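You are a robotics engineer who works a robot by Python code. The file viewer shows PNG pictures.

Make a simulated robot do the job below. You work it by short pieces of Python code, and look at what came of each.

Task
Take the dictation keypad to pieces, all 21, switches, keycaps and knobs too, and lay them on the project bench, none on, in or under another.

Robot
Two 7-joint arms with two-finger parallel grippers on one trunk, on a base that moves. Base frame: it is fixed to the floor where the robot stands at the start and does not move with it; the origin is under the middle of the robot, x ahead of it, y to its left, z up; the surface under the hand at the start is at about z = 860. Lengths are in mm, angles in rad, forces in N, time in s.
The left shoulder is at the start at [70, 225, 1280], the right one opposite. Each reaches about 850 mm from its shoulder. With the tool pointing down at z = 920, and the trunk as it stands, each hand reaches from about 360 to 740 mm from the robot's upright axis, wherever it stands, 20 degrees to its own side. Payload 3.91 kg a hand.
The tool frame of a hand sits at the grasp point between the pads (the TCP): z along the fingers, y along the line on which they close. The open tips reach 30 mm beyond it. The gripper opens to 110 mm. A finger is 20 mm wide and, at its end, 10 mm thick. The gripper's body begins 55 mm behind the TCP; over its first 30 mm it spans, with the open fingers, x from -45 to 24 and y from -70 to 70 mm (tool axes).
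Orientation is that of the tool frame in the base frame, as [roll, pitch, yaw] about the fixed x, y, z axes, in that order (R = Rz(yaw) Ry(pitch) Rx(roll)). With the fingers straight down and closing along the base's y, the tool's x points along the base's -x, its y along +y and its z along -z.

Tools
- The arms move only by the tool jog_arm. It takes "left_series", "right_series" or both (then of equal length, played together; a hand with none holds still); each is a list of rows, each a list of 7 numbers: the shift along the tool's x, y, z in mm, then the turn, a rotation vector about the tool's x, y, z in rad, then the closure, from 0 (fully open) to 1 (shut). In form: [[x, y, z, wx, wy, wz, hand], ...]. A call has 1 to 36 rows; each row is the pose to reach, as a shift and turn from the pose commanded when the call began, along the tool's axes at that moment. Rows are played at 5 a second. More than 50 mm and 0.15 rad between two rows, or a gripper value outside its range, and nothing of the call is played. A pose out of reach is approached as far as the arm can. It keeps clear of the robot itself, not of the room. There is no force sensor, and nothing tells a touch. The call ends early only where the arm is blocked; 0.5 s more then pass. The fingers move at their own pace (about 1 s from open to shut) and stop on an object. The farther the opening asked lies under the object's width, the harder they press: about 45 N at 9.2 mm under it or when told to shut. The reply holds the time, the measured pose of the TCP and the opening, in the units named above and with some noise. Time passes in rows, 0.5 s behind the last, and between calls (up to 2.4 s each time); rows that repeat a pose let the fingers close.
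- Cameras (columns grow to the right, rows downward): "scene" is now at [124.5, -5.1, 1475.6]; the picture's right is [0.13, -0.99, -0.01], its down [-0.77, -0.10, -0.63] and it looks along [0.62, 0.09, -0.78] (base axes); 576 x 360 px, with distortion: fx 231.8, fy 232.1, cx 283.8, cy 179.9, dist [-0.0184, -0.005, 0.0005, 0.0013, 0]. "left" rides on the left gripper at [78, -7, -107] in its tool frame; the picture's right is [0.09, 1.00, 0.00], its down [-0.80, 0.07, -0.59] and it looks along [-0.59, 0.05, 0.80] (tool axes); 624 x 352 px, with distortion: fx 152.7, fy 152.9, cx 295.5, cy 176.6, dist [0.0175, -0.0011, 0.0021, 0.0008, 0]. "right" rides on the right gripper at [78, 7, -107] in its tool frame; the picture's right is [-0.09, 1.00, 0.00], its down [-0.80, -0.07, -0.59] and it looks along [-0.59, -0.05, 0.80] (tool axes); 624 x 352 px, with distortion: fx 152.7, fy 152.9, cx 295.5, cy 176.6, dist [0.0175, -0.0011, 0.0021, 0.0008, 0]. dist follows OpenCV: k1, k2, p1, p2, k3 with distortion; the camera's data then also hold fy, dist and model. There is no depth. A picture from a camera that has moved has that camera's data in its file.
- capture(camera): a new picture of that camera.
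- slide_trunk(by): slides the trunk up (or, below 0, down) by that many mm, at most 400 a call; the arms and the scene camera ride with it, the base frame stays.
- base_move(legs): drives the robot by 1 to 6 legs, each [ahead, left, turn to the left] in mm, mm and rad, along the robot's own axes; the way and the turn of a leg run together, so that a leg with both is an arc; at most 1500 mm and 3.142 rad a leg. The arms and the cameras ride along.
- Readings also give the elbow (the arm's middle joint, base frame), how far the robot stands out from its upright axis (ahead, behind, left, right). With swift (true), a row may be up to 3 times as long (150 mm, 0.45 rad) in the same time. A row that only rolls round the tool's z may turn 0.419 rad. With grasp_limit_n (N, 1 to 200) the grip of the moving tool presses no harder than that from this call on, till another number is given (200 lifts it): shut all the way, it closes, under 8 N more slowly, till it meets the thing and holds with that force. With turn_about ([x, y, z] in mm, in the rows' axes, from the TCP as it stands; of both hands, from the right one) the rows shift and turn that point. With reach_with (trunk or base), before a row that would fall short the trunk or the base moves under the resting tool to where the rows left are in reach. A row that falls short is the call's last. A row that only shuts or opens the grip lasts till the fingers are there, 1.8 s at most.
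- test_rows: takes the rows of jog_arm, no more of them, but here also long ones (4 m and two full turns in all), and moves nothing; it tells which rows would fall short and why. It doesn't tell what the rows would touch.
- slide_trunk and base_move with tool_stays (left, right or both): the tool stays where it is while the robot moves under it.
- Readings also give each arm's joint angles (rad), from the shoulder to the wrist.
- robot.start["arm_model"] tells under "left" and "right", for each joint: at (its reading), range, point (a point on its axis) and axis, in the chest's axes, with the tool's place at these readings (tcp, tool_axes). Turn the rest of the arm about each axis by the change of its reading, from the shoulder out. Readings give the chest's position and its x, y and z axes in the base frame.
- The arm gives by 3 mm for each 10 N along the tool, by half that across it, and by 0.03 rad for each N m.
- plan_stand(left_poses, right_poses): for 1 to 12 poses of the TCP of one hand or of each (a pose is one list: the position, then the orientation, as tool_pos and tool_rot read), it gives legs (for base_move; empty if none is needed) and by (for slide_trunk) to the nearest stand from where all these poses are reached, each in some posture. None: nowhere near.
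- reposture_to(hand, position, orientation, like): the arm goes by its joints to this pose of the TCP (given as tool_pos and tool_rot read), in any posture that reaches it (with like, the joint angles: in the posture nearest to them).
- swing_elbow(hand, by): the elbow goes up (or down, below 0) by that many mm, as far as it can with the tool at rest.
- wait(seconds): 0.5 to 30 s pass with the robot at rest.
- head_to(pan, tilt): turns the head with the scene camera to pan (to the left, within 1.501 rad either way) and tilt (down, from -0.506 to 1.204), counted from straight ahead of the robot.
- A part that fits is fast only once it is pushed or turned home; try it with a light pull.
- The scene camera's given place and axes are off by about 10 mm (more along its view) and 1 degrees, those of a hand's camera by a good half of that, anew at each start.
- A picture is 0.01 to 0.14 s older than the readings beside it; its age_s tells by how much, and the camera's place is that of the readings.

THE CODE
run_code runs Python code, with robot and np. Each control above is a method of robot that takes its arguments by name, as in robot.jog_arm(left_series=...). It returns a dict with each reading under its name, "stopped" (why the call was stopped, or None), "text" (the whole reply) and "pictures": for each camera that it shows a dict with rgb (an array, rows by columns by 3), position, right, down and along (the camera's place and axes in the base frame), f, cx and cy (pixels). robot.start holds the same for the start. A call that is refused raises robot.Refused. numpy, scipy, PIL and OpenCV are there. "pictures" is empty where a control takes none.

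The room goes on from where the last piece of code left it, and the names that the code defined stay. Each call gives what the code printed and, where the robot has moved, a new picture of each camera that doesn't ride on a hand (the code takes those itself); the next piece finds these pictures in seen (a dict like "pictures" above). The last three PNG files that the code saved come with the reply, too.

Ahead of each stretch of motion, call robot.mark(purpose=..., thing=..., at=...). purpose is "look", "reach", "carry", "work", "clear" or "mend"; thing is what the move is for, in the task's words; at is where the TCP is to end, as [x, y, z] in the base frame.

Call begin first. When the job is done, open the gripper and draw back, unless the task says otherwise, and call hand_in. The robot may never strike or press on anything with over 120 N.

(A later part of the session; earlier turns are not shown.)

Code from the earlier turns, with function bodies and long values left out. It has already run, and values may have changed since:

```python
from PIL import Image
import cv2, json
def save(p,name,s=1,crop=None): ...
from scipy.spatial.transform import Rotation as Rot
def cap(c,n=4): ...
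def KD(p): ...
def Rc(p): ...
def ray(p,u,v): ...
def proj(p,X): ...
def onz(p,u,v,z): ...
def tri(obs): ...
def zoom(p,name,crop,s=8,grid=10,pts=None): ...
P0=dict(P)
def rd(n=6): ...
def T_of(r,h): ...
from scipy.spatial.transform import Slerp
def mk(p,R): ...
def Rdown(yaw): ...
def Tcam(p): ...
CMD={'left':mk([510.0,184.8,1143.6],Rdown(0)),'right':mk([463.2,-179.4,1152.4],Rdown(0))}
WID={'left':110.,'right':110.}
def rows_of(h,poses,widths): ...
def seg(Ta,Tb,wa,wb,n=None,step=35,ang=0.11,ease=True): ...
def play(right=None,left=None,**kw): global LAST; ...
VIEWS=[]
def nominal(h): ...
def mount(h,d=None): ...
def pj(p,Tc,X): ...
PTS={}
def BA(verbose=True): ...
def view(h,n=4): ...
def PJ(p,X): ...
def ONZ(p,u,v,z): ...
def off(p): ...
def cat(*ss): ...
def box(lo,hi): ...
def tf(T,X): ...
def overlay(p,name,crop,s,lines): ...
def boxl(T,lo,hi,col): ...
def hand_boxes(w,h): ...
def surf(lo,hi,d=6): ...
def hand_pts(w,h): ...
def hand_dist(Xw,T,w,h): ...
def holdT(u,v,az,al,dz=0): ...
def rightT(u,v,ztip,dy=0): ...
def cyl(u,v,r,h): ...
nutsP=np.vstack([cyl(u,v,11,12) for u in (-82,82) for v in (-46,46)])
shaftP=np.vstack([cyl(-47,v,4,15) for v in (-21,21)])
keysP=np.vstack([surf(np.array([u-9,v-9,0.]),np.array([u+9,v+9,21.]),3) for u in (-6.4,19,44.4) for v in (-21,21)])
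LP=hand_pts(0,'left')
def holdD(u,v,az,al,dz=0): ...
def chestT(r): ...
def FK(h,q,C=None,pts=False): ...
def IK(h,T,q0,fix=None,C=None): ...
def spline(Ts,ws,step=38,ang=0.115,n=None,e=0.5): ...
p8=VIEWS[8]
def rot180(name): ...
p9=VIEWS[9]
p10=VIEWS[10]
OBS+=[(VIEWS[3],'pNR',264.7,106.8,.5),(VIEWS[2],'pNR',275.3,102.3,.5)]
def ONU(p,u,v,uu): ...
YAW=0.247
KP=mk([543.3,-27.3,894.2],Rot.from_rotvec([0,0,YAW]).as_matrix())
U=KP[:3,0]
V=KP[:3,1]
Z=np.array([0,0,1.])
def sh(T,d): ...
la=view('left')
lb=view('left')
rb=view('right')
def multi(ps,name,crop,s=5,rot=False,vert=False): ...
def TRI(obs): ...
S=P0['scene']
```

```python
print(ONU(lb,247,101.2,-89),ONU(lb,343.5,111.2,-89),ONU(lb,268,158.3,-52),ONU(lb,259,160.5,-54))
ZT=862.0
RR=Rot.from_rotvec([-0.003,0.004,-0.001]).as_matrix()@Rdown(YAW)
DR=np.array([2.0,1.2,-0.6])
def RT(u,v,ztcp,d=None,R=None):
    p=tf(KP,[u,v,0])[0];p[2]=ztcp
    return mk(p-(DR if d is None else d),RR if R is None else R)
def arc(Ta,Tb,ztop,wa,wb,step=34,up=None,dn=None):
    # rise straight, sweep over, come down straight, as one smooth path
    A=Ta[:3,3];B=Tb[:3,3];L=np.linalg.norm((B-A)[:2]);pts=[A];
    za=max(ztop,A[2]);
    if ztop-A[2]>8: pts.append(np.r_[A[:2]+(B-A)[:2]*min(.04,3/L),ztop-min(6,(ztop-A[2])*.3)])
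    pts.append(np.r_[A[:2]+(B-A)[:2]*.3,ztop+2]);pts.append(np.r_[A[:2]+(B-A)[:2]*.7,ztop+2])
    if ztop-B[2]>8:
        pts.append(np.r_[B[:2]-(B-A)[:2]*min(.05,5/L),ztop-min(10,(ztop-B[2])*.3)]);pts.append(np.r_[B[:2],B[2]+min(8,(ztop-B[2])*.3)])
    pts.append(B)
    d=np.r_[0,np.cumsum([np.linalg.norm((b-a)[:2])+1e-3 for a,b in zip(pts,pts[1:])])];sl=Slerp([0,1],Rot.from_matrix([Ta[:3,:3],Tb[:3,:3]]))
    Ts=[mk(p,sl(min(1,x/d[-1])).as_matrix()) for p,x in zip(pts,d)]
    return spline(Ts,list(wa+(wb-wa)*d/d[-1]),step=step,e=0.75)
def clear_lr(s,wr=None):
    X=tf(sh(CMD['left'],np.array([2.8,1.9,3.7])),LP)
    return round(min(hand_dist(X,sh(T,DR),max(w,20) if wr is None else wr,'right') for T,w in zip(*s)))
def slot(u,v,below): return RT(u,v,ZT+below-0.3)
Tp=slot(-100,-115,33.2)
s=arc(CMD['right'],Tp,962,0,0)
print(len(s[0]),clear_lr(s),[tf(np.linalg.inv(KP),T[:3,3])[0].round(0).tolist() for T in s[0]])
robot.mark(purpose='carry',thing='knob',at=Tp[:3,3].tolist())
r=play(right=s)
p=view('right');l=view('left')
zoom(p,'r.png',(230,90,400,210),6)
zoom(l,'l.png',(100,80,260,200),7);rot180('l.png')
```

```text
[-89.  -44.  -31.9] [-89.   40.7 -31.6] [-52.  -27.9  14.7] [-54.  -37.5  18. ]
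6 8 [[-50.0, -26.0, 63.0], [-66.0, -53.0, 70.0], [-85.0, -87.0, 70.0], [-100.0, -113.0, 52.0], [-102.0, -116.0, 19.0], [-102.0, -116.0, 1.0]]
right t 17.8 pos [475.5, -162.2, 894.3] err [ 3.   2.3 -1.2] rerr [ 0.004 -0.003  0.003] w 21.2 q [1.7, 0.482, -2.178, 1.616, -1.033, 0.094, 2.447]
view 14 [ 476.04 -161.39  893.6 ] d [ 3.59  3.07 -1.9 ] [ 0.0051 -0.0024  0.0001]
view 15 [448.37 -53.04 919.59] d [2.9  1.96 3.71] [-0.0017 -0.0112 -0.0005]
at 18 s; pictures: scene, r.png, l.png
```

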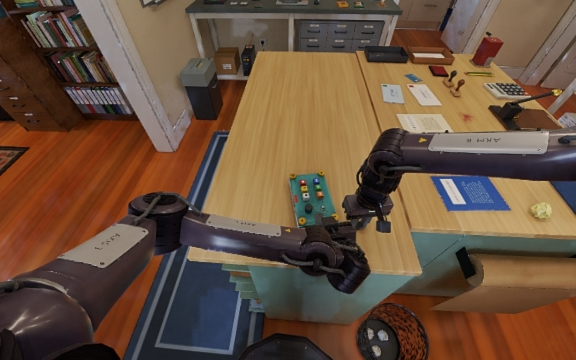

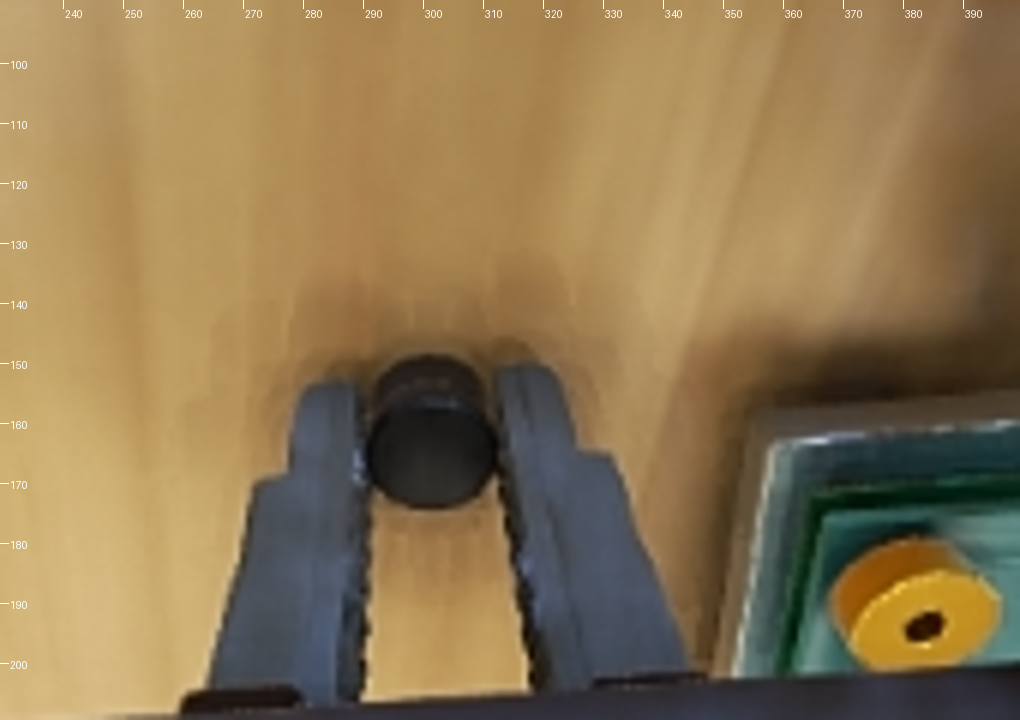

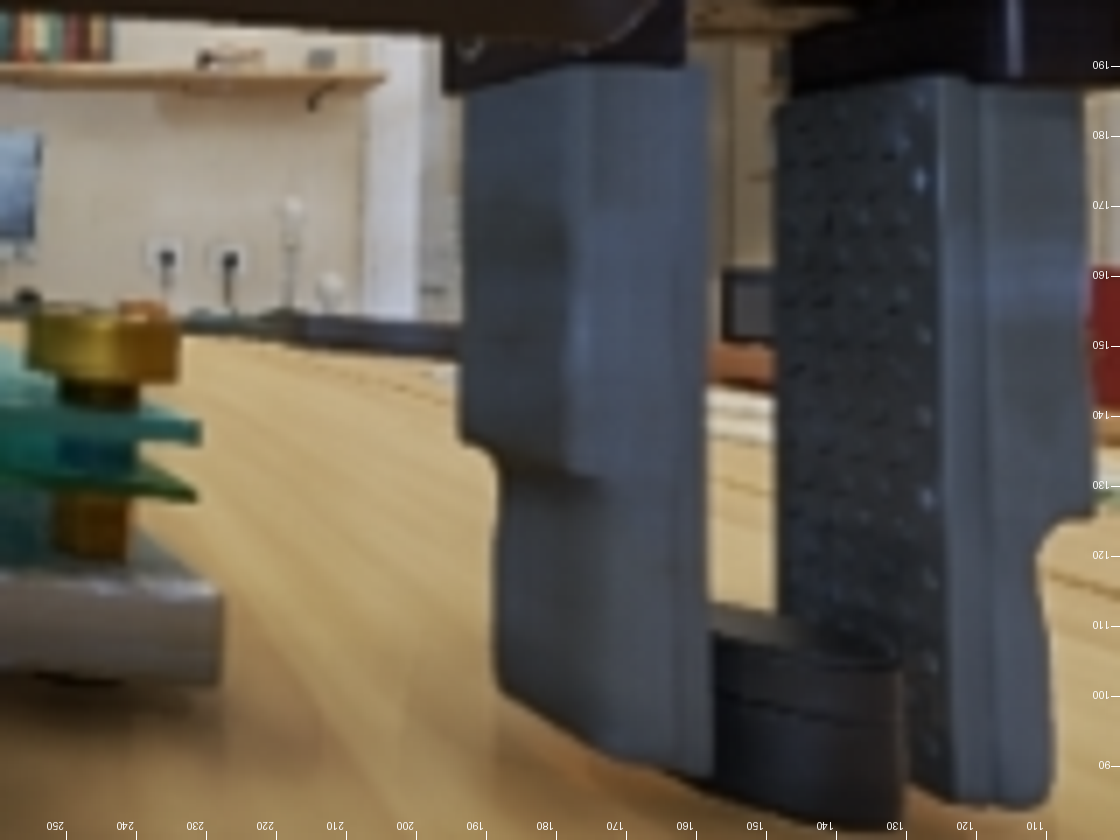

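```python
l0=l
robot.mark(purpose='clear',thing='knob',at=sh(CMD['right'],40*Z)[:3,3].tolist())
r=play(right=([CMD['right']],[30]))
l1=view('left');p1=view('right')
Th=RT(-46.3,20.8,950)
s=arc(CMD['right'],Th,960,30,30,step=30)
print(len(s[0]),clear_lr(s),[tf(np.linalg.inv(KP),T[:3,3])[0].round(0).tolist() for T in s[0]])
robot.mark(purpose='reach',thing='knob',at=RT(-46.3,20.8,929)[:3,3].tolist())
r=play(right=s)
p=view('right');l=view('left')
multi([l0,l1,l],'l.png',(100,70,200,130),6,True,True)
def kp(u,v,h): return tf(KP,[u,v,h])[0]
def circ(u,v,h,r): return tf(KP,[[u+r*np.cos(t),v+r*np.sin(t),h] for t in np.linspace(0,2*np.pi,25)])
def sq(u,v,h,a,b=None):
    b=b or a;return tf(KP,[[u+i*a,v+j*b,h] for i,j in ((-1,-1),(1,-1),(1,1),(-1,1),(-1,-1))])
KU=(-6.0,19.4,44.8);KV=(-20.8,20.8)
def model():
    ln=[(sq(0,0,0,91.5,55),'magenta')]+[(circ(u,v,11.6,10.2),'magenta') for u in (-82,82) for v in (-45.6,45.6)]+[(circ(-46.3,20.8,17.7,10.7),'magenta')]
    return ln+[(sq(u,v,20.6,7.5),'magenta') for u in KU for v in KV]
overlay(p,'r.png',(200,80,380,215),6,model())
```

```text
right t 18.6 pos [473.7, -161.8, 895.1] err [ 1.2  2.7 -0.4] rerr [ 0.007 -0.004  0.003] w 30.2 q [1.7, 0.483, -2.178, 1.62, -1.03, 0.091, 2.449]
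view 16 [448.17 -53.14 919.58] d [2.7  1.86 3.7 ] [-0.0016 -0.011  -0.0004]
view 17 [ 474.45 -162.6   894.26] d [ 1.99  1.86 -1.24] [ 0.0057 -0.0043  0.0004]
7 8 [[-102.0, -115.0, 23.0], [-102.0, -114.0, 53.0], [-94.0, -94.0, 66.0], [-78.0, -53.0, 68.0], [-64.0, -18.0, 68.0], [-53.0, 10.0, 65.0], [-49.0, 20.0, 56.0]]
right t 20.4 pos [492.3, -17.8, 949.9] err [ 1.   1.9 -0.7] rerr [ 0.004 -0.003  0.001] w 30.2 q [1.723, 0.099, -2.035, 1.375, -1.169, 0.237, 2.611]
view 18 [493.75 -18.18 949.79] d [ 2.43  1.47 -0.81] [ 0.0044 -0.0024 -0.0001]
view 19 [448.36 -52.73 919.57] d [2.89 2.28 3.69] [-0.0015 -0.011  -0.0003]
at 20 s; pictures: scene, l.png, r.png
```

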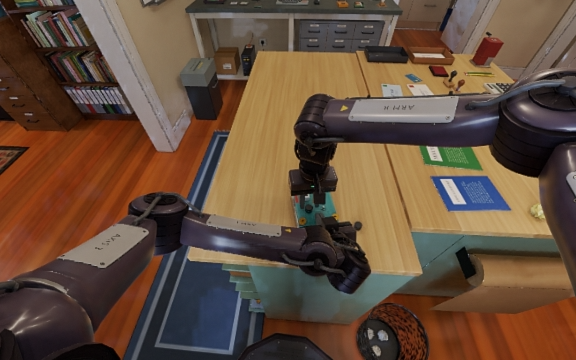

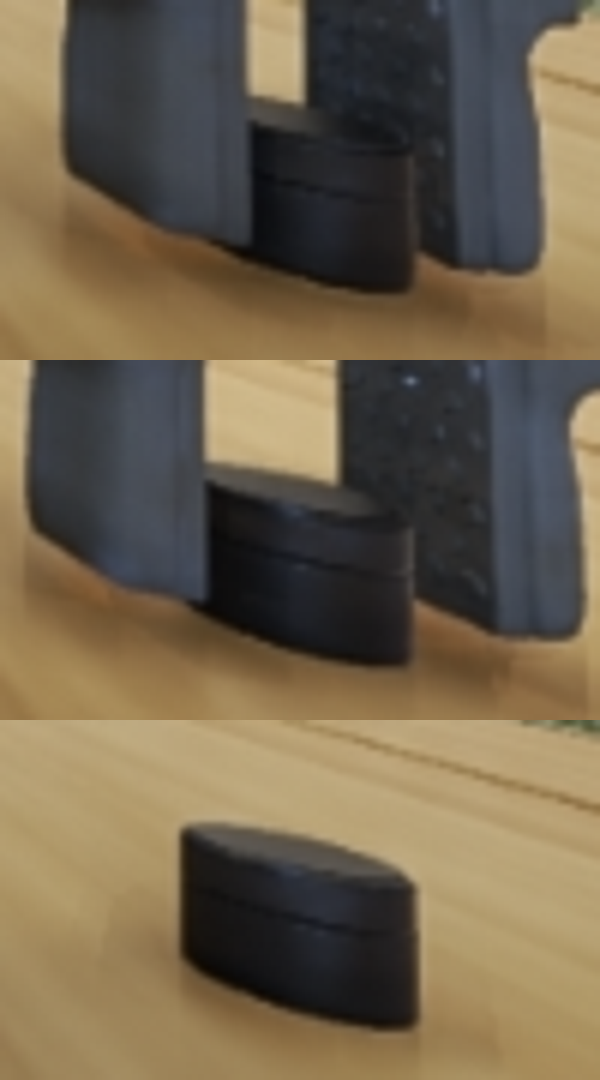

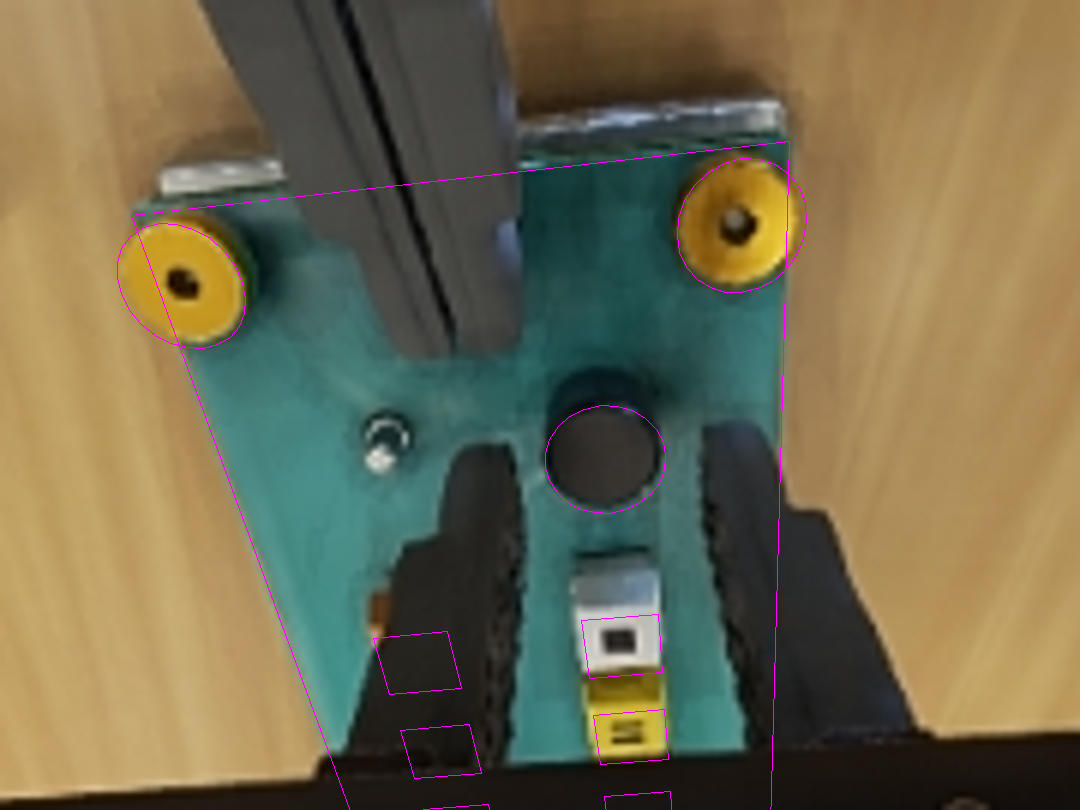

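```python
ZT=861.0
def grab(u,v,ztcp,wopen,thing,pull=14,limit=30,d=None,R=None,npull=4):
    Tg=RT(u,v,ztcp,d,R)
    a=seg(CMD['right'],Tg,WID['right'],wopen,n=3)
    r=play(right=cat(a,([Tg],[0])),grasp_limit_n=limit)
    if r['stopped']: return r
    g=view('right',2);gl=view('left',2)
    Tu=sh(Tg,pull*Z)
    robot.mark(purpose='work',thing=thing,at=Tu[:3,3].tolist())
    r=play(right=seg(Tg,Tu,0,0,n=npull,ease=False))
    p=view('right');l=view('left')
    multi([g,p],'r.png',(240,100,380,215),5)
    multi([gl,l],'l.png',(210,110,390,200),6,True,True)
    return g,p,l
g,p,l=grab(-46.8,20.3,928.5,29,'knob',d=np.array([2.3,1.4,-0.5]))
```

```text
right t 22.3 pos [491.4, -17.9, 927.2] err [ 0.7  2.6 -1.8] rerr [ 0.003 -0.001  0.003] w 21.2 q [1.677, 0.089, -2.051, 1.347, -1.147, 0.211, 2.597]
view 20 [493.8  -19.78 927.23] d [ 3.15  0.68 -1.77] [ 0.001  -0.0021  0.0007]
view 21 [448.36 -53.01 919.59] d [2.89 1.99 3.71] [-0.0013 -0.011  -0.0002]
right t 23.4 pos [492.8, -19.1, 940.7] err [ 2.1  1.4 -2.3] rerr [0.005 0.002 0.002] w 21.2 q [1.707, 0.094, -2.051, 1.365, -1.152, 0.236, 2.608]
view 22 [492.59 -18.41 942.08] d [ 1.94  2.04 -0.92] [0.0048 0.0018 0.0002]
view 23 [447.97 -53.15 919.58] d [2.5  1.85 3.7 ] [-0.0015 -0.0111 -0.0005]
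at 23 s; pictures: scene, r.png, l.png
```

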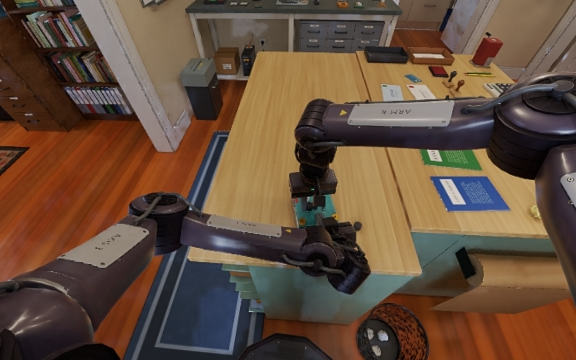

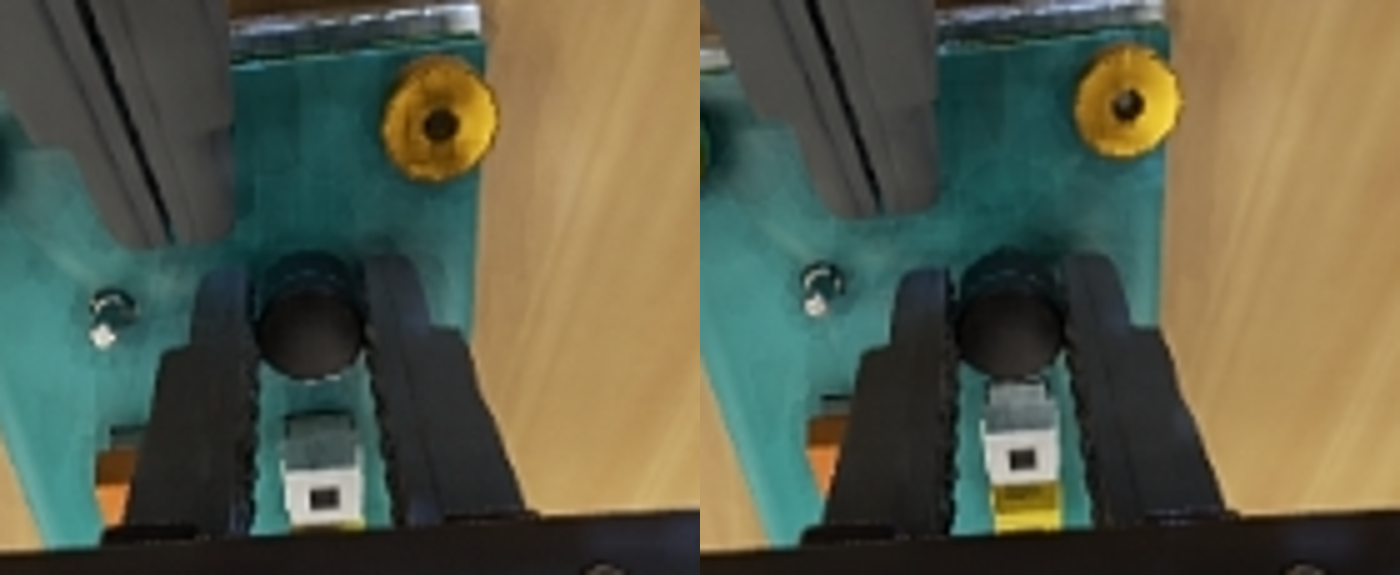

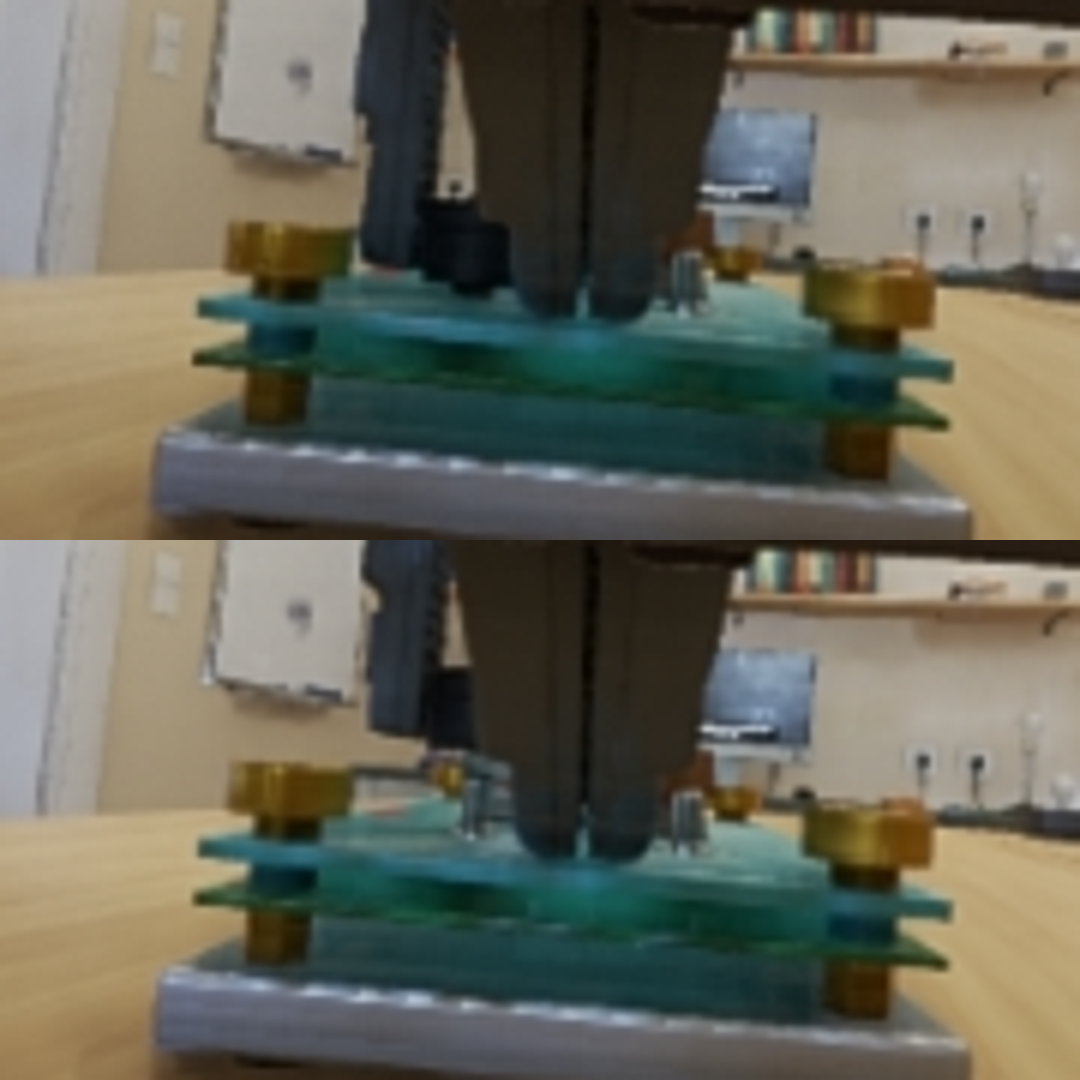

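```python
KPi=np.linalg.inv(KP)
print('left contact',tf(KPi@l['Tt'],[10,0,30]).round(1))
def soft(s,dz=4):
    # gentle last row
    T,w=s
    if T[-2][2,3]-T[-1][2,3]>dz+4: T=T[:-1]+[sh(T[-1],dz*Z),T[-1]];w=w+[w[-1]]
    return T,w
def put(u,v,below,thing,ztop=958,wopen=30,dz=-0.4,R=None,step=34):
    Tp=RT(u,v,ZT+below+dz,np.array([2.6,2.2,-1.4]),R)
    s=soft(arc(CMD['right'],Tp,ztop,0,0,step=step))
    c=clear_lr(s);print('clear',c,len(s[0]));assert c>3
    robot.mark(purpose='carry',thing=thing,at=Tp[:3,3].tolist())
    r=play(right=s)
    a=view('right',2);al=view('left',2)
    if r['stopped']: raise Exception('stopped')
    robot.mark(purpose='clear',thing=thing,at=sh(Tp,40*Z)[:3,3].tolist())
    r=play(right=([Tp],[wopen]))
    b=view('right',2);bl=view('left',2)
    return a,al,b,bl
a,al,b,bl=put(-55,-115,30.0,'knob')
Th=RT(-6.3,-21,954)
sR=arc(CMD['right'],Th,960,30,26,step=24)
cl=tf(KPi@bl['Tt'],[10,0,30])[0]
T0=CMD['left'];dl=(-38.5-cl[0])*U+(0-cl[1])*V
sLl=spline([T0,sh(T0,9*Z+dl*.08),sh(T0,10*Z+dl*.5),sh(T0,9*Z+dl*.96),sh(T0,dl+.6*Z)],[0]*5,n=len(sR[0]),e=.3)
print([round(hand_dist(tf(sh(A,np.array([2.8,1.9,0])),LP),sh(B,DR),30,'right')) for A,B in zip(sLl[0],sR[0])],[round(hand_dist(tf(KP,np.vstack([nutsP,shaftP,keysP])),sh(A,np.array([2.8,1.9,0])),0,'left')) for A in sLl[0]])
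print(robot.test_rows(left_series=rows_of('left',*sLl),right_series=rows_of('right',*sR))['text'])
multi([al,bl],'l.png',(130,80,230,140),6,True,True)
```

```text
left contact [[-78.4  -1.6   1.2]]
clear 17 7
right t 25.0 pos [518.5, -151.1, 893.3] err [3.  3.4 1.3] rerr [ 0.002 -0.002  0.001] w 21.2 q [1.651, 0.374, -2.164, 1.393, -1.044, 0.169, 2.365]
view 24 [ 517.87 -152.56  891.91] d [ 2.38  1.89 -0.09] [-0.0002 -0.0007  0.    ]
view 25 [448.15 -52.8  919.53] d [2.68 2.2  3.65] [-0.0015 -0.0114 -0.0001]
right t 25.8 pos [517.6, -152.9, 889.4] err [ 2.1  1.6 -2.6] rerr [ 0.004 -0.004  0.002] w 30.3 q [1.648, 0.379, -2.164, 1.398, -1.038, 0.164, 2.365]
view 26 [ 518.31 -153.33  890.97] d [ 2.82  1.13 -1.03] [ 0.0021 -0.0038 -0.0014]
view 27 [448.25 -53.11 919.52] d [2.78 1.9  3.64] [-0.0011 -0.0112 -0.0001]
[35, 48, 47, 41, 21, 14, 19] [18, 16, 10, 7, 7, 7, 4]
every row is in reach
at 26 s; pictures: scene, l.png
```

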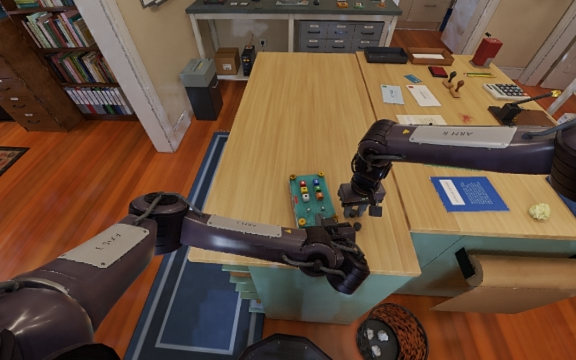

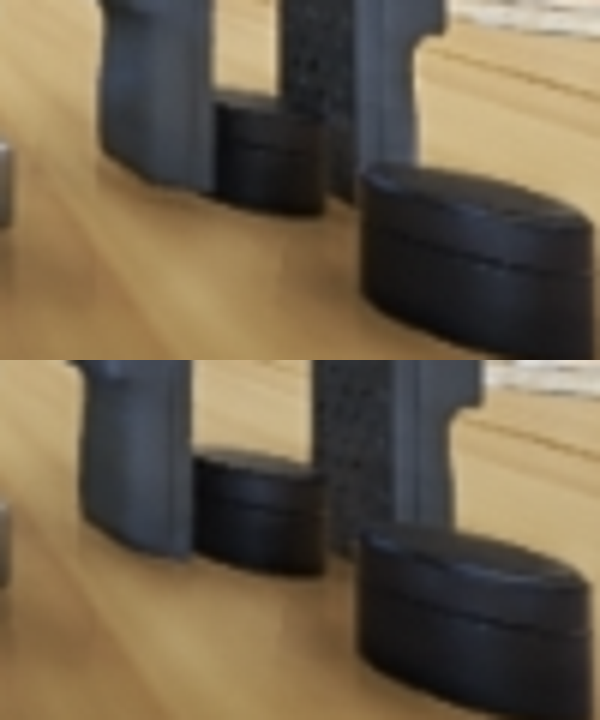

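```python
robot.mark(purpose='reach',thing='keycap',at=RT(-6.3,-21,936)[:3,3].tolist())
r=play(right=sR,left=sLl)
p=view('right');l=view('left')
print('left contact',tf(KPi@l['Tt'],[10,0,30]).round(1))
def model():
    ln=[(sq(0,0,0,91.5,55),'magenta')]+[(circ(u,v,11.6,10.2),'magenta') for u in (-82,82) for v in (-45.6,45.6)]
    return ln+[(sq(u,v,20.6,8.5),'magenta') for u in KU for v in KV]
overlay(p,'r.png',(240,80,400,215),7,model())
zoom(l,'l.png',(210,100,390,200),7);rot180('l.png')
```

```text
right t 27.6 pos [541.9, -48.2, 954.4] err [ 1.6  2.2 -0.2] rerr [ 0.005 -0.001  0.001] w 26.1 q [1.724, 0.098, -2.089, 1.203, -1.161, 0.323, 2.454]
left t 27.6 pos [485.0, -41.5, 918.1] err [1.6 2.2 1.6] rerr [-0.001 -0.007  0.002] w 0.0 q [0.972, 0.225, -1.681, 1.644, -0.37, -1.639, 2.204]
view 28 [541.8  -49.17 953.74] d [ 1.47  1.23 -0.86] [ 0.0058 -0.0001  0.0006]
view 29 [486.04 -41.56 919.59] d [2.6  2.16 3.12] [-0.0001 -0.0083  0.0011]
left contact [[-38.7   0.4   1.2]]
at 28 s; pictures: scene, r.png, l.png
```

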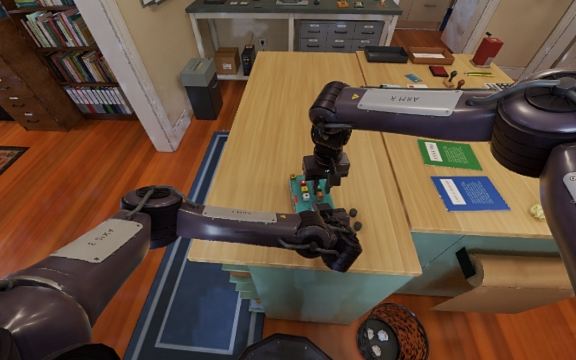

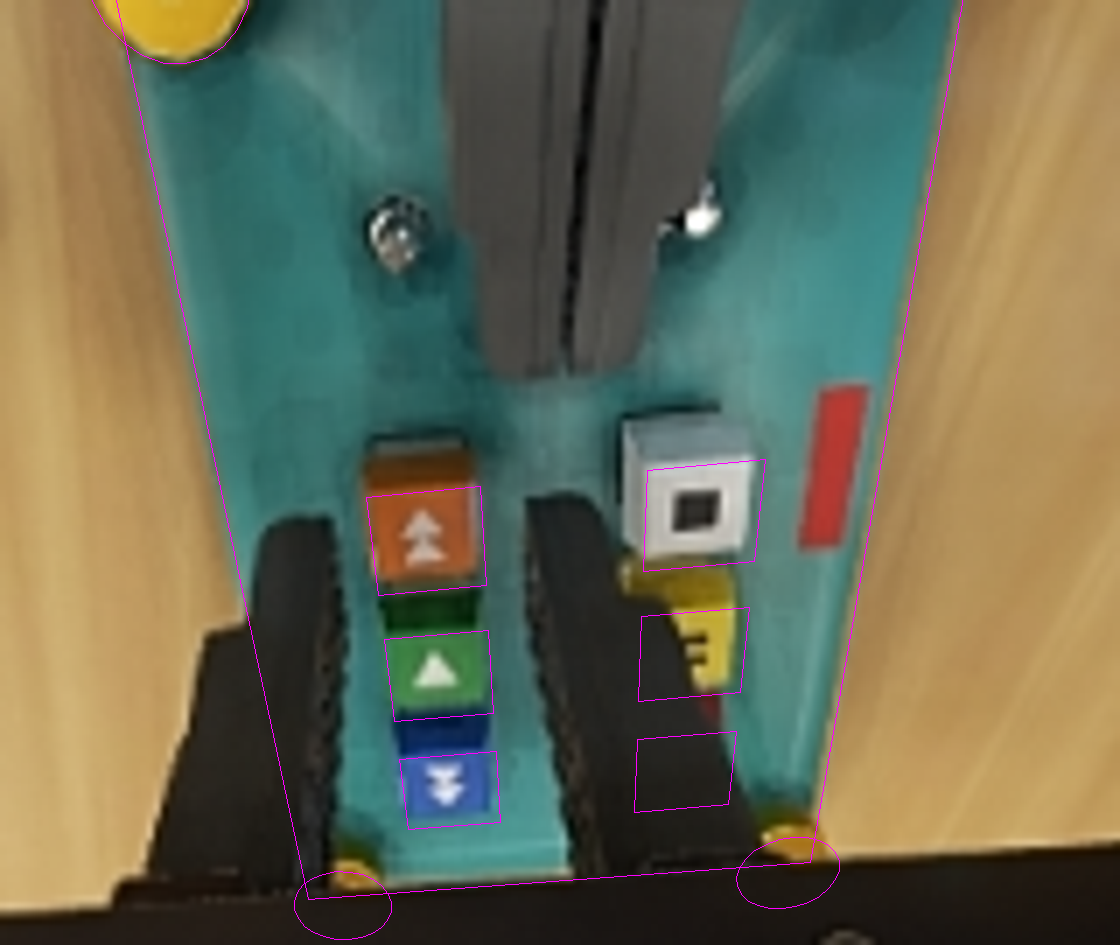

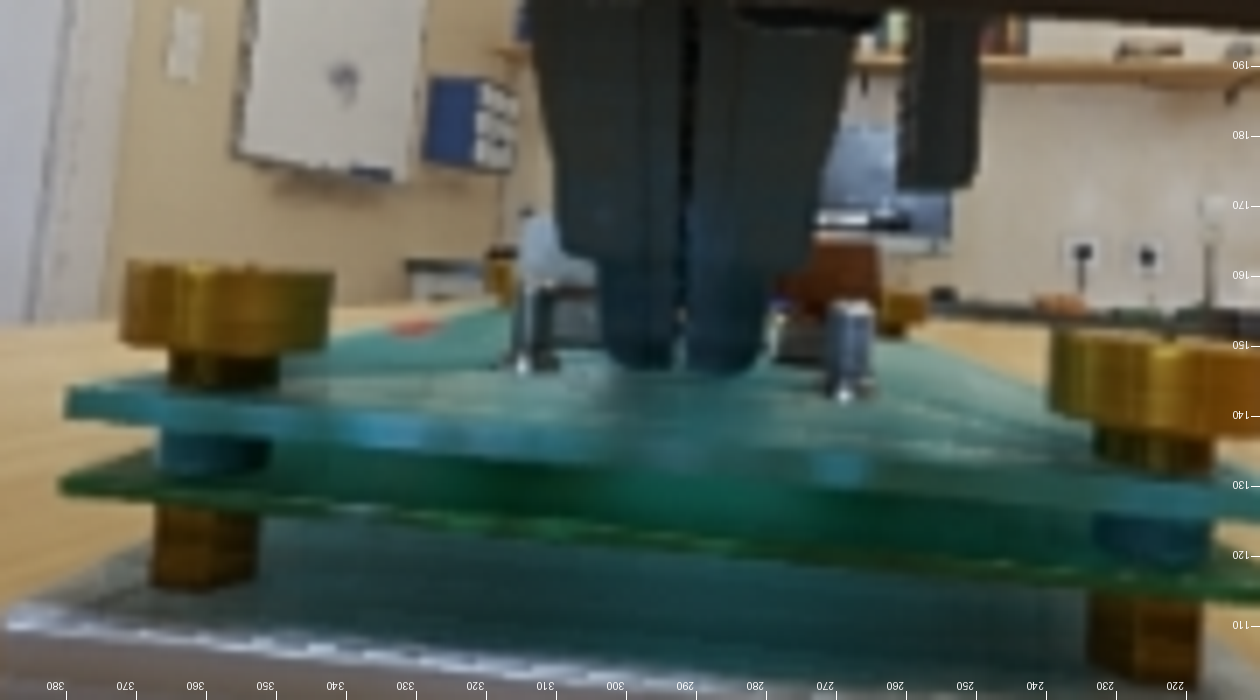

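```python
print(ONU(l,268,155.3,-15),ONU(l,268,164.5,-15),ONU(l,274,147.5,-14),ONU(l,255,172.8,-16))
def meas(p,u,v,h): return tf(KPi,ONZ(p,u,v,894.2+h))[0].round(1)
print([meas(p,*uv,20.6) for uv in [(300,156),(301.7,175),(303.2,191.7),(339,152.3)]])
g,p,l=grab(-6.5,-21.3,935.2,25,'keycap',pull=12,d=np.array([2.1,1.2,-1.0]))
```

```text
[-15.  -25.8  11.3] [-15.  -25.2  21.6] [-14.  -19.8   2.1] [-16.  -38.9  31.8]
[array([ -7.3, -21.3,  20.6]), array([ 17.5, -21.5,  20.6]), array([ 43.2, -21.6,  20.6]), array([-7.4, 19.8, 20.6])]
right t 29.7 pos [541.9, -48.3, 934.9] err [ 1.8  2.4 -1.3] rerr [ 0.    -0.004  0.003] w 17.1 q [1.686, 0.086, -2.101, 1.175, -1.141, 0.302, 2.443]
view 30 [541.45 -50.   937.38] d [1.34 0.75 1.18] [ 0.0006 -0.0054  0.0011]
view 31 [485.31 -40.84 918.66] d [1.88 2.88 2.18] [-0.0006 -0.0098  0.0013]
right t 30.8 pos [542.1, -48.9, 946.8] err [ 2.   1.8 -1.4] rerr [ 0.001 -0.003  0.003] w 17.1 q [1.705, 0.093, -2.087, 1.187, -1.159, 0.309, 2.445]
view 32 [542.7 -48.2 946. ] d [ 2.59  2.54 -2.2 ] [ 0.0029 -0.004   0.0017]
view 33 [485.61 -40.83 918.62] d [2.18 2.89 2.14] [-0.0008 -0.0096  0.0013]
at 31 s; pictures: scene, r.png, l.png
```

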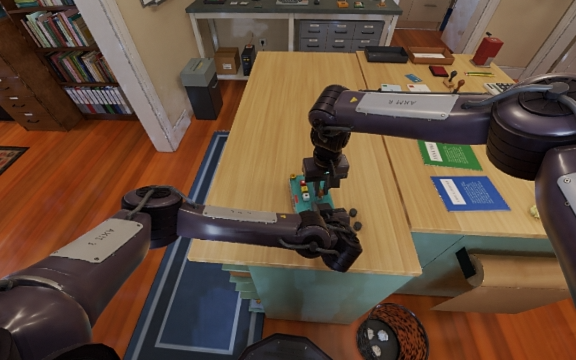

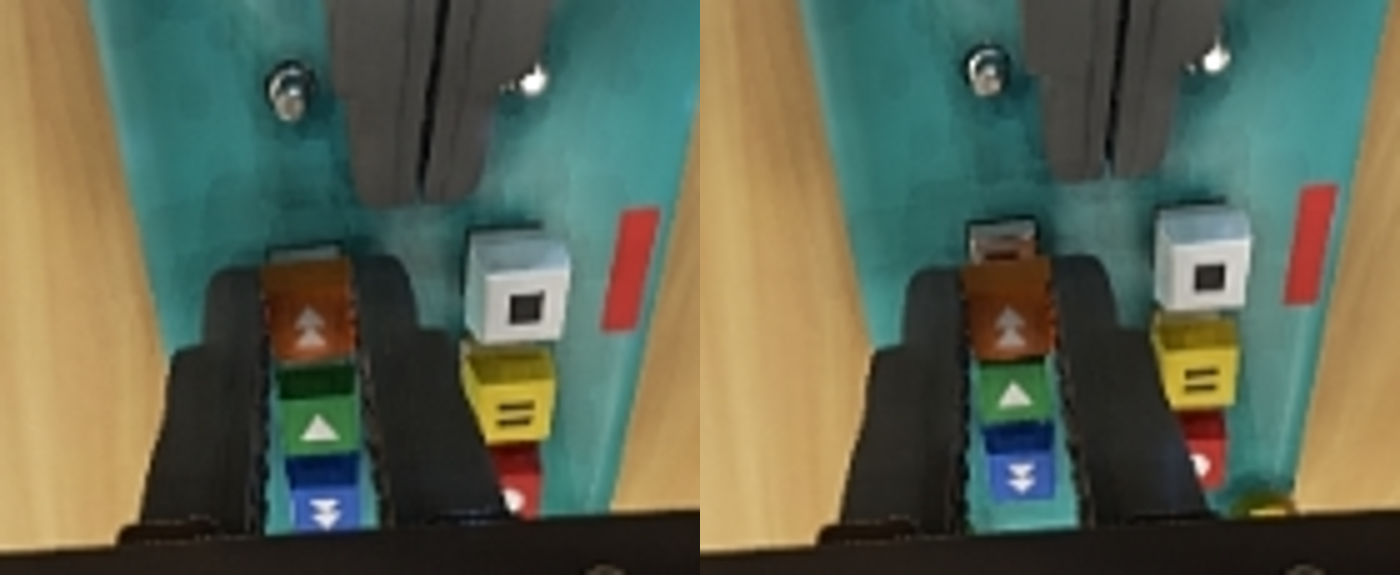

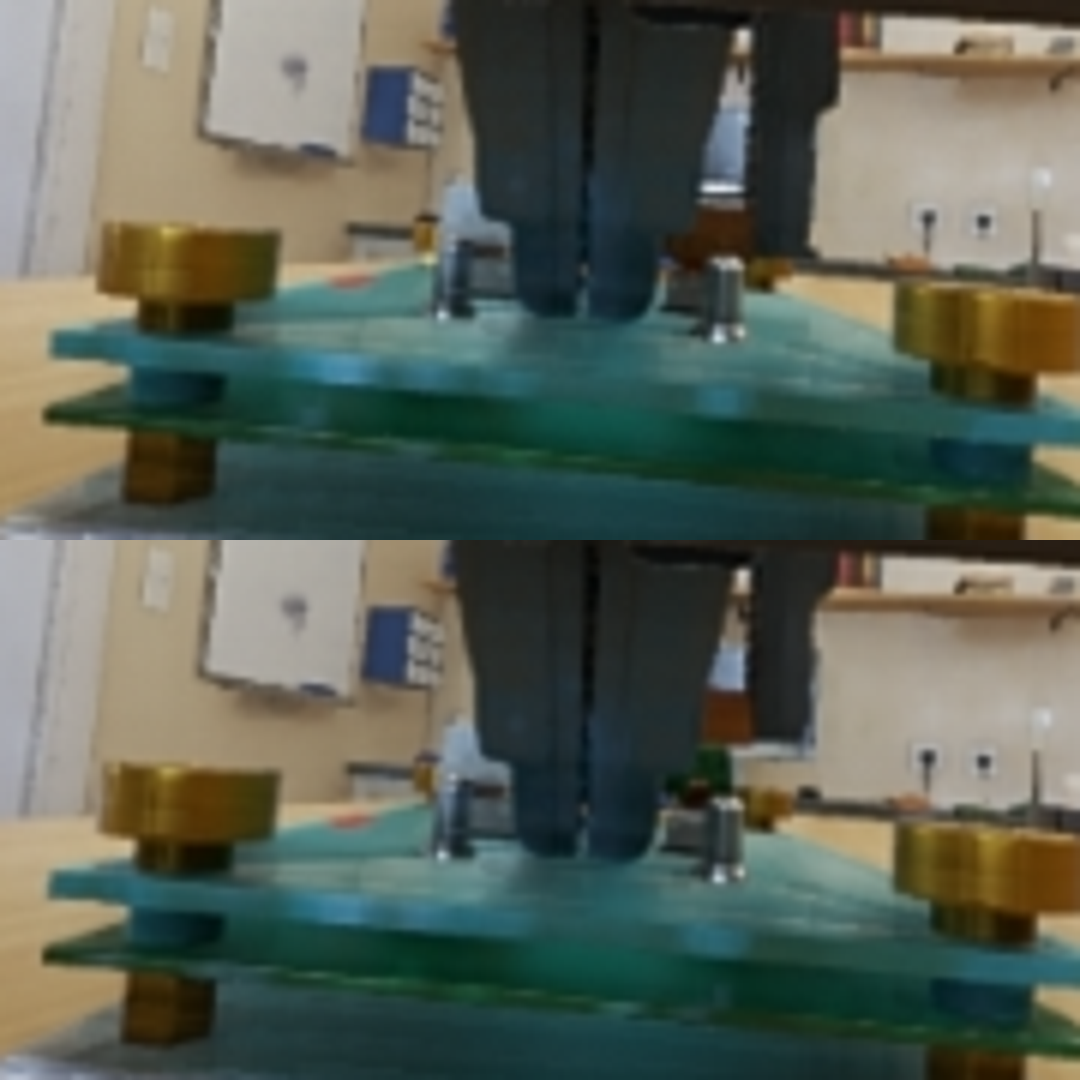

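```python
def pick(u,v,ztcp,wopen,thing,pull=12,ztop=958,limit=30,d=np.array([2.0,1.4,-0.9]),npull=4,left=None):
    Tg=RT(u,v,ztcp,d)
    Ta=sh(Tg,12*Z)
    s=arc(CMD['right'],Ta,ztop,WID['right'],wopen,step=30)
    s=cat(s,([sh(Tg,5*Z),Tg],[wopen]*2),([Tg],[0]))
    c=clear_lr(s);print('clear',c,len(s[0]));assert c>3
    robot.mark(purpose='reach',thing=thing,at=Tg[:3,3].tolist())
    r=play(right=s,grasp_limit_n=limit)
    g=view('right',2);gl=view('left',2)
    if r['stopped']: raise Exception('stopped')
    if r['right_width']<10: raise Exception('empty')
    Tu=sh(Tg,pull*Z)
    robot.mark(purpose='work',thing=thing,at=Tu[:3,3].tolist())
    r=play(right=seg(Tg,Tu,0,0,n=npull,ease=False))
    p=view('right');l=view('left')
    multi([g,p],'r.png',(240,100,380,215),5)
    multi([gl,l],'l.png',(210,110,390,200),5,True,True)
    return g,p,l
a,al,b,bl=put(-100,-215,31,'keycap',wopen=26,dz=-0.3)
multi([a,b],'a.png',(260,130,340,200),6)
g,p,l=pick(-6.7,20.2,935.2,26,'keycap')
```

```text
clear 15 10
right t 33.5 pos [498.1, -261.2, 891.3] err [ 1.8  1.2 -1.8] rerr [ 0.001 -0.003  0.003] w 17.1 q [1.691, 0.679, -2.194, 1.534, -1.042, 0.11, 2.176]
view 34 [ 498.64 -260.1   892.03] d [ 2.34  2.32 -1.07] [ 0.0025 -0.0045  0.0023]
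view 35 [485.61 -40.81 918.62] d [2.17 2.91 2.14] [-0.0009 -0.0096  0.0015]
right t 34.3 pos [497.6, -261.0, 892.0] err [ 1.3  1.4 -1.1] rerr [ 0.002 -0.005  0.003] w 26.0 q [1.693, 0.681, -2.192, 1.536, -1.042, 0.108, 2.178]
view 36 [ 499.97 -259.43  891.86] d [ 3.66  2.99 -1.24] [ 0.0035 -0.0047  0.0018]
view 37 [485.6  -40.8  918.63] d [2.17 2.92 2.15] [-0.0009 -0.0097  0.0016]
clear 9 14
right t 38.4 pos [531.8, -8.3, 935.9] err [ 1.9  2.5 -0.2] rerr [0.006 0.002 0.003] w 17.0 q [1.639, -0.002, -2.039, 1.107, -1.189, 0.272, 2.464]
view 38 [531.64  -8.72 934.55] d [ 1.77  2.03 -1.55] [ 0.0055 -0.0016  0.0017]
view 39 [486.5  -41.97 919.36] d [3.06 1.75 2.88] [-0.0011 -0.0092 -0.0006]
right t 39.6 pos [532.0, -8.9, 948.1] err [2.1 1.9 0. ] rerr [0.006 0.003 0.003] w 17.0 q [1.66, 0.005, -2.026, 1.117, -1.21, 0.283, 2.463]
view 40 [533.17  -9.62 947.23] d [ 3.3   1.13 -0.87] [0.0044 0.001  0.0006]
view 41 [486.2  -41.98 919.37] d [2.76 1.74 2.89] [-0.0008 -0.0092 -0.0006]
at 40 s; pictures: scene, a.png, r.png, l.png
```

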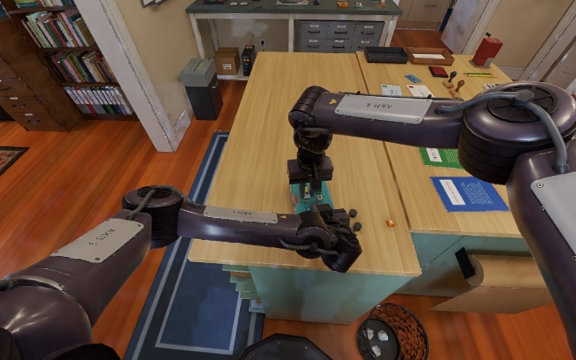

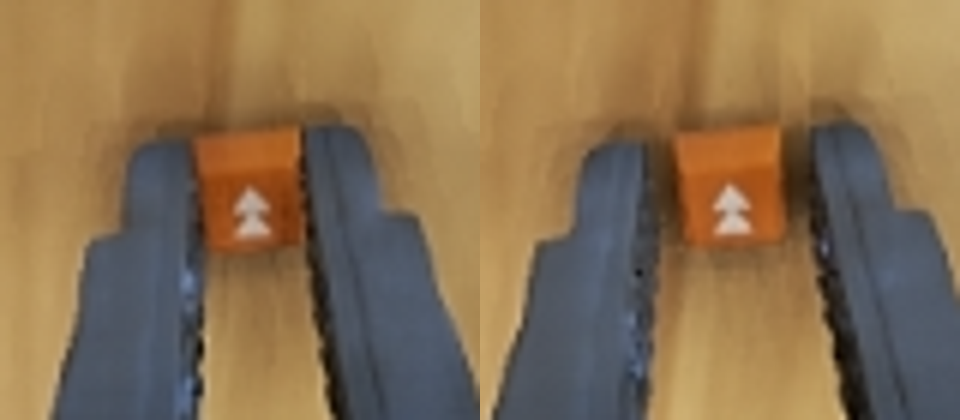

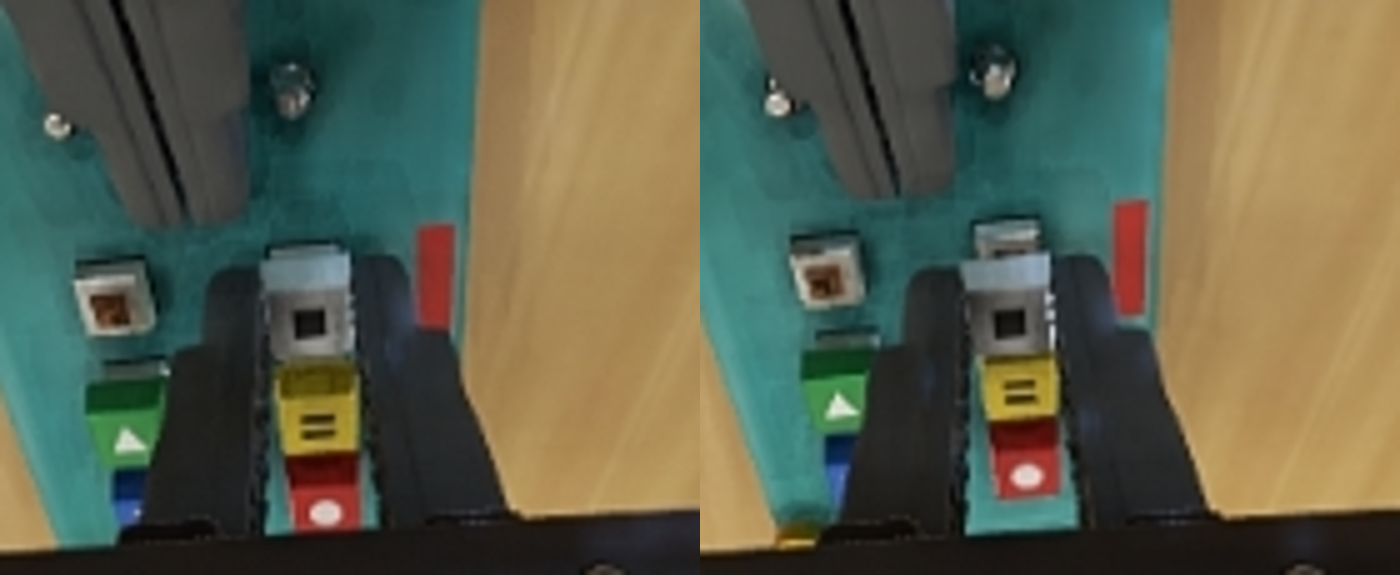

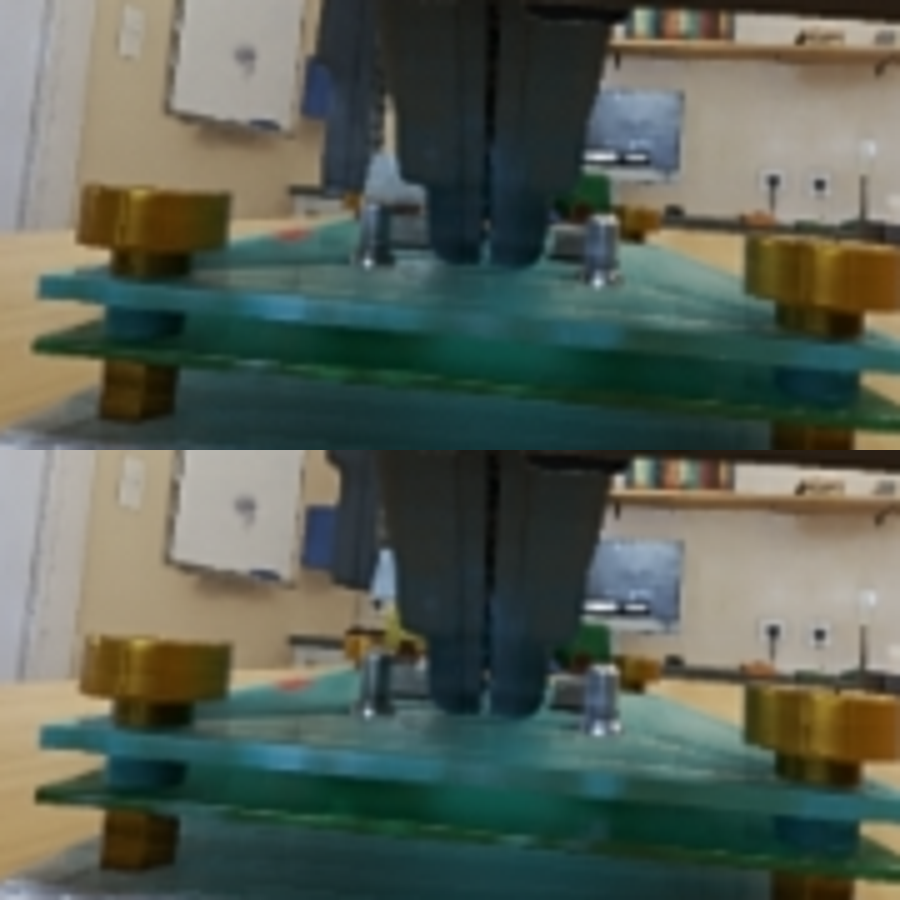

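```python
a,al,b,bl=put(-62,-215,31,'keycap',wopen=26,dz=-0.5)
multi([a,b],'a.png',(260,100,340,200),4)
g,p,l=pick(18.6,-21.2,935.2,26,'keycap',pull=13)
```

```text
clear 16 11
right t 42.2 pos [535.1, -250.5, 891.0] err [ 2.   2.6 -1.9] rerr [0.004 0.002 0.003] w 17.0 q [1.677, 0.559, -2.201, 1.354, -1.042, 0.206, 2.143]
view 42 [ 535.29 -250.7   892.01] d [ 2.15  2.43 -0.89] [0.0046 0.0027 0.0005]
view 43 [486.13 -42.06 919.36] d [2.69 1.66 2.88] [-0.0007 -0.009  -0.0013]
right t 43.5 pos [535.1, -250.7, 891.5] err [ 2.   2.4 -1.4] rerr [0.006 0.002 0.003] w 26.2 q [1.677, 0.562, -2.201, 1.358, -1.042, 0.204, 2.143]
view 44 [ 535.3  -250.86  892.57] d [ 2.15  2.28 -0.33] [0.0062 0.0008 0.0002]
view 45 [486.12 -42.03 919.37] d [2.68 1.69 2.89] [-0.0005 -0.0091 -0.0011]
clear 33 13
right t 47.4 pos [566.3, -43.7, 935.9] err [ 1.8  1.  -0.2] rerr [ 0.002 -0.004  0.001] w 16.8 q [1.646, 0.01, -2.098, 0.997, -1.173, 0.34, 2.354]
view 46 [565.33 -44.42 935.81] d [ 0.81  0.29 -0.29] [ 0.0015 -0.0044  0.0021]
view 47 [486.2  -42.2  919.31] d [2.77 1.52 2.83] [-0.0006 -0.0094 -0.0008]
right t 49.2 pos [565.6, -40.9, 947.6] err [ 1.1  3.8 -1.5] rerr [ 0.005 -0.004  0.001] w 16.8 q [1.667, 0.017, -2.082, 1.007, -1.192, 0.347, 2.353]
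view 48 [567.02 -42.56 947.54] d [ 2.5   2.14 -1.56] [ 0.0028 -0.0032  0.001 ]
view 49 [486.19 -41.75 919.31] d [2.75 1.97 2.84] [-0.0005 -0.0094 -0.0004]
at 49 s; pictures: scene, a.png, r.png, l.png
```

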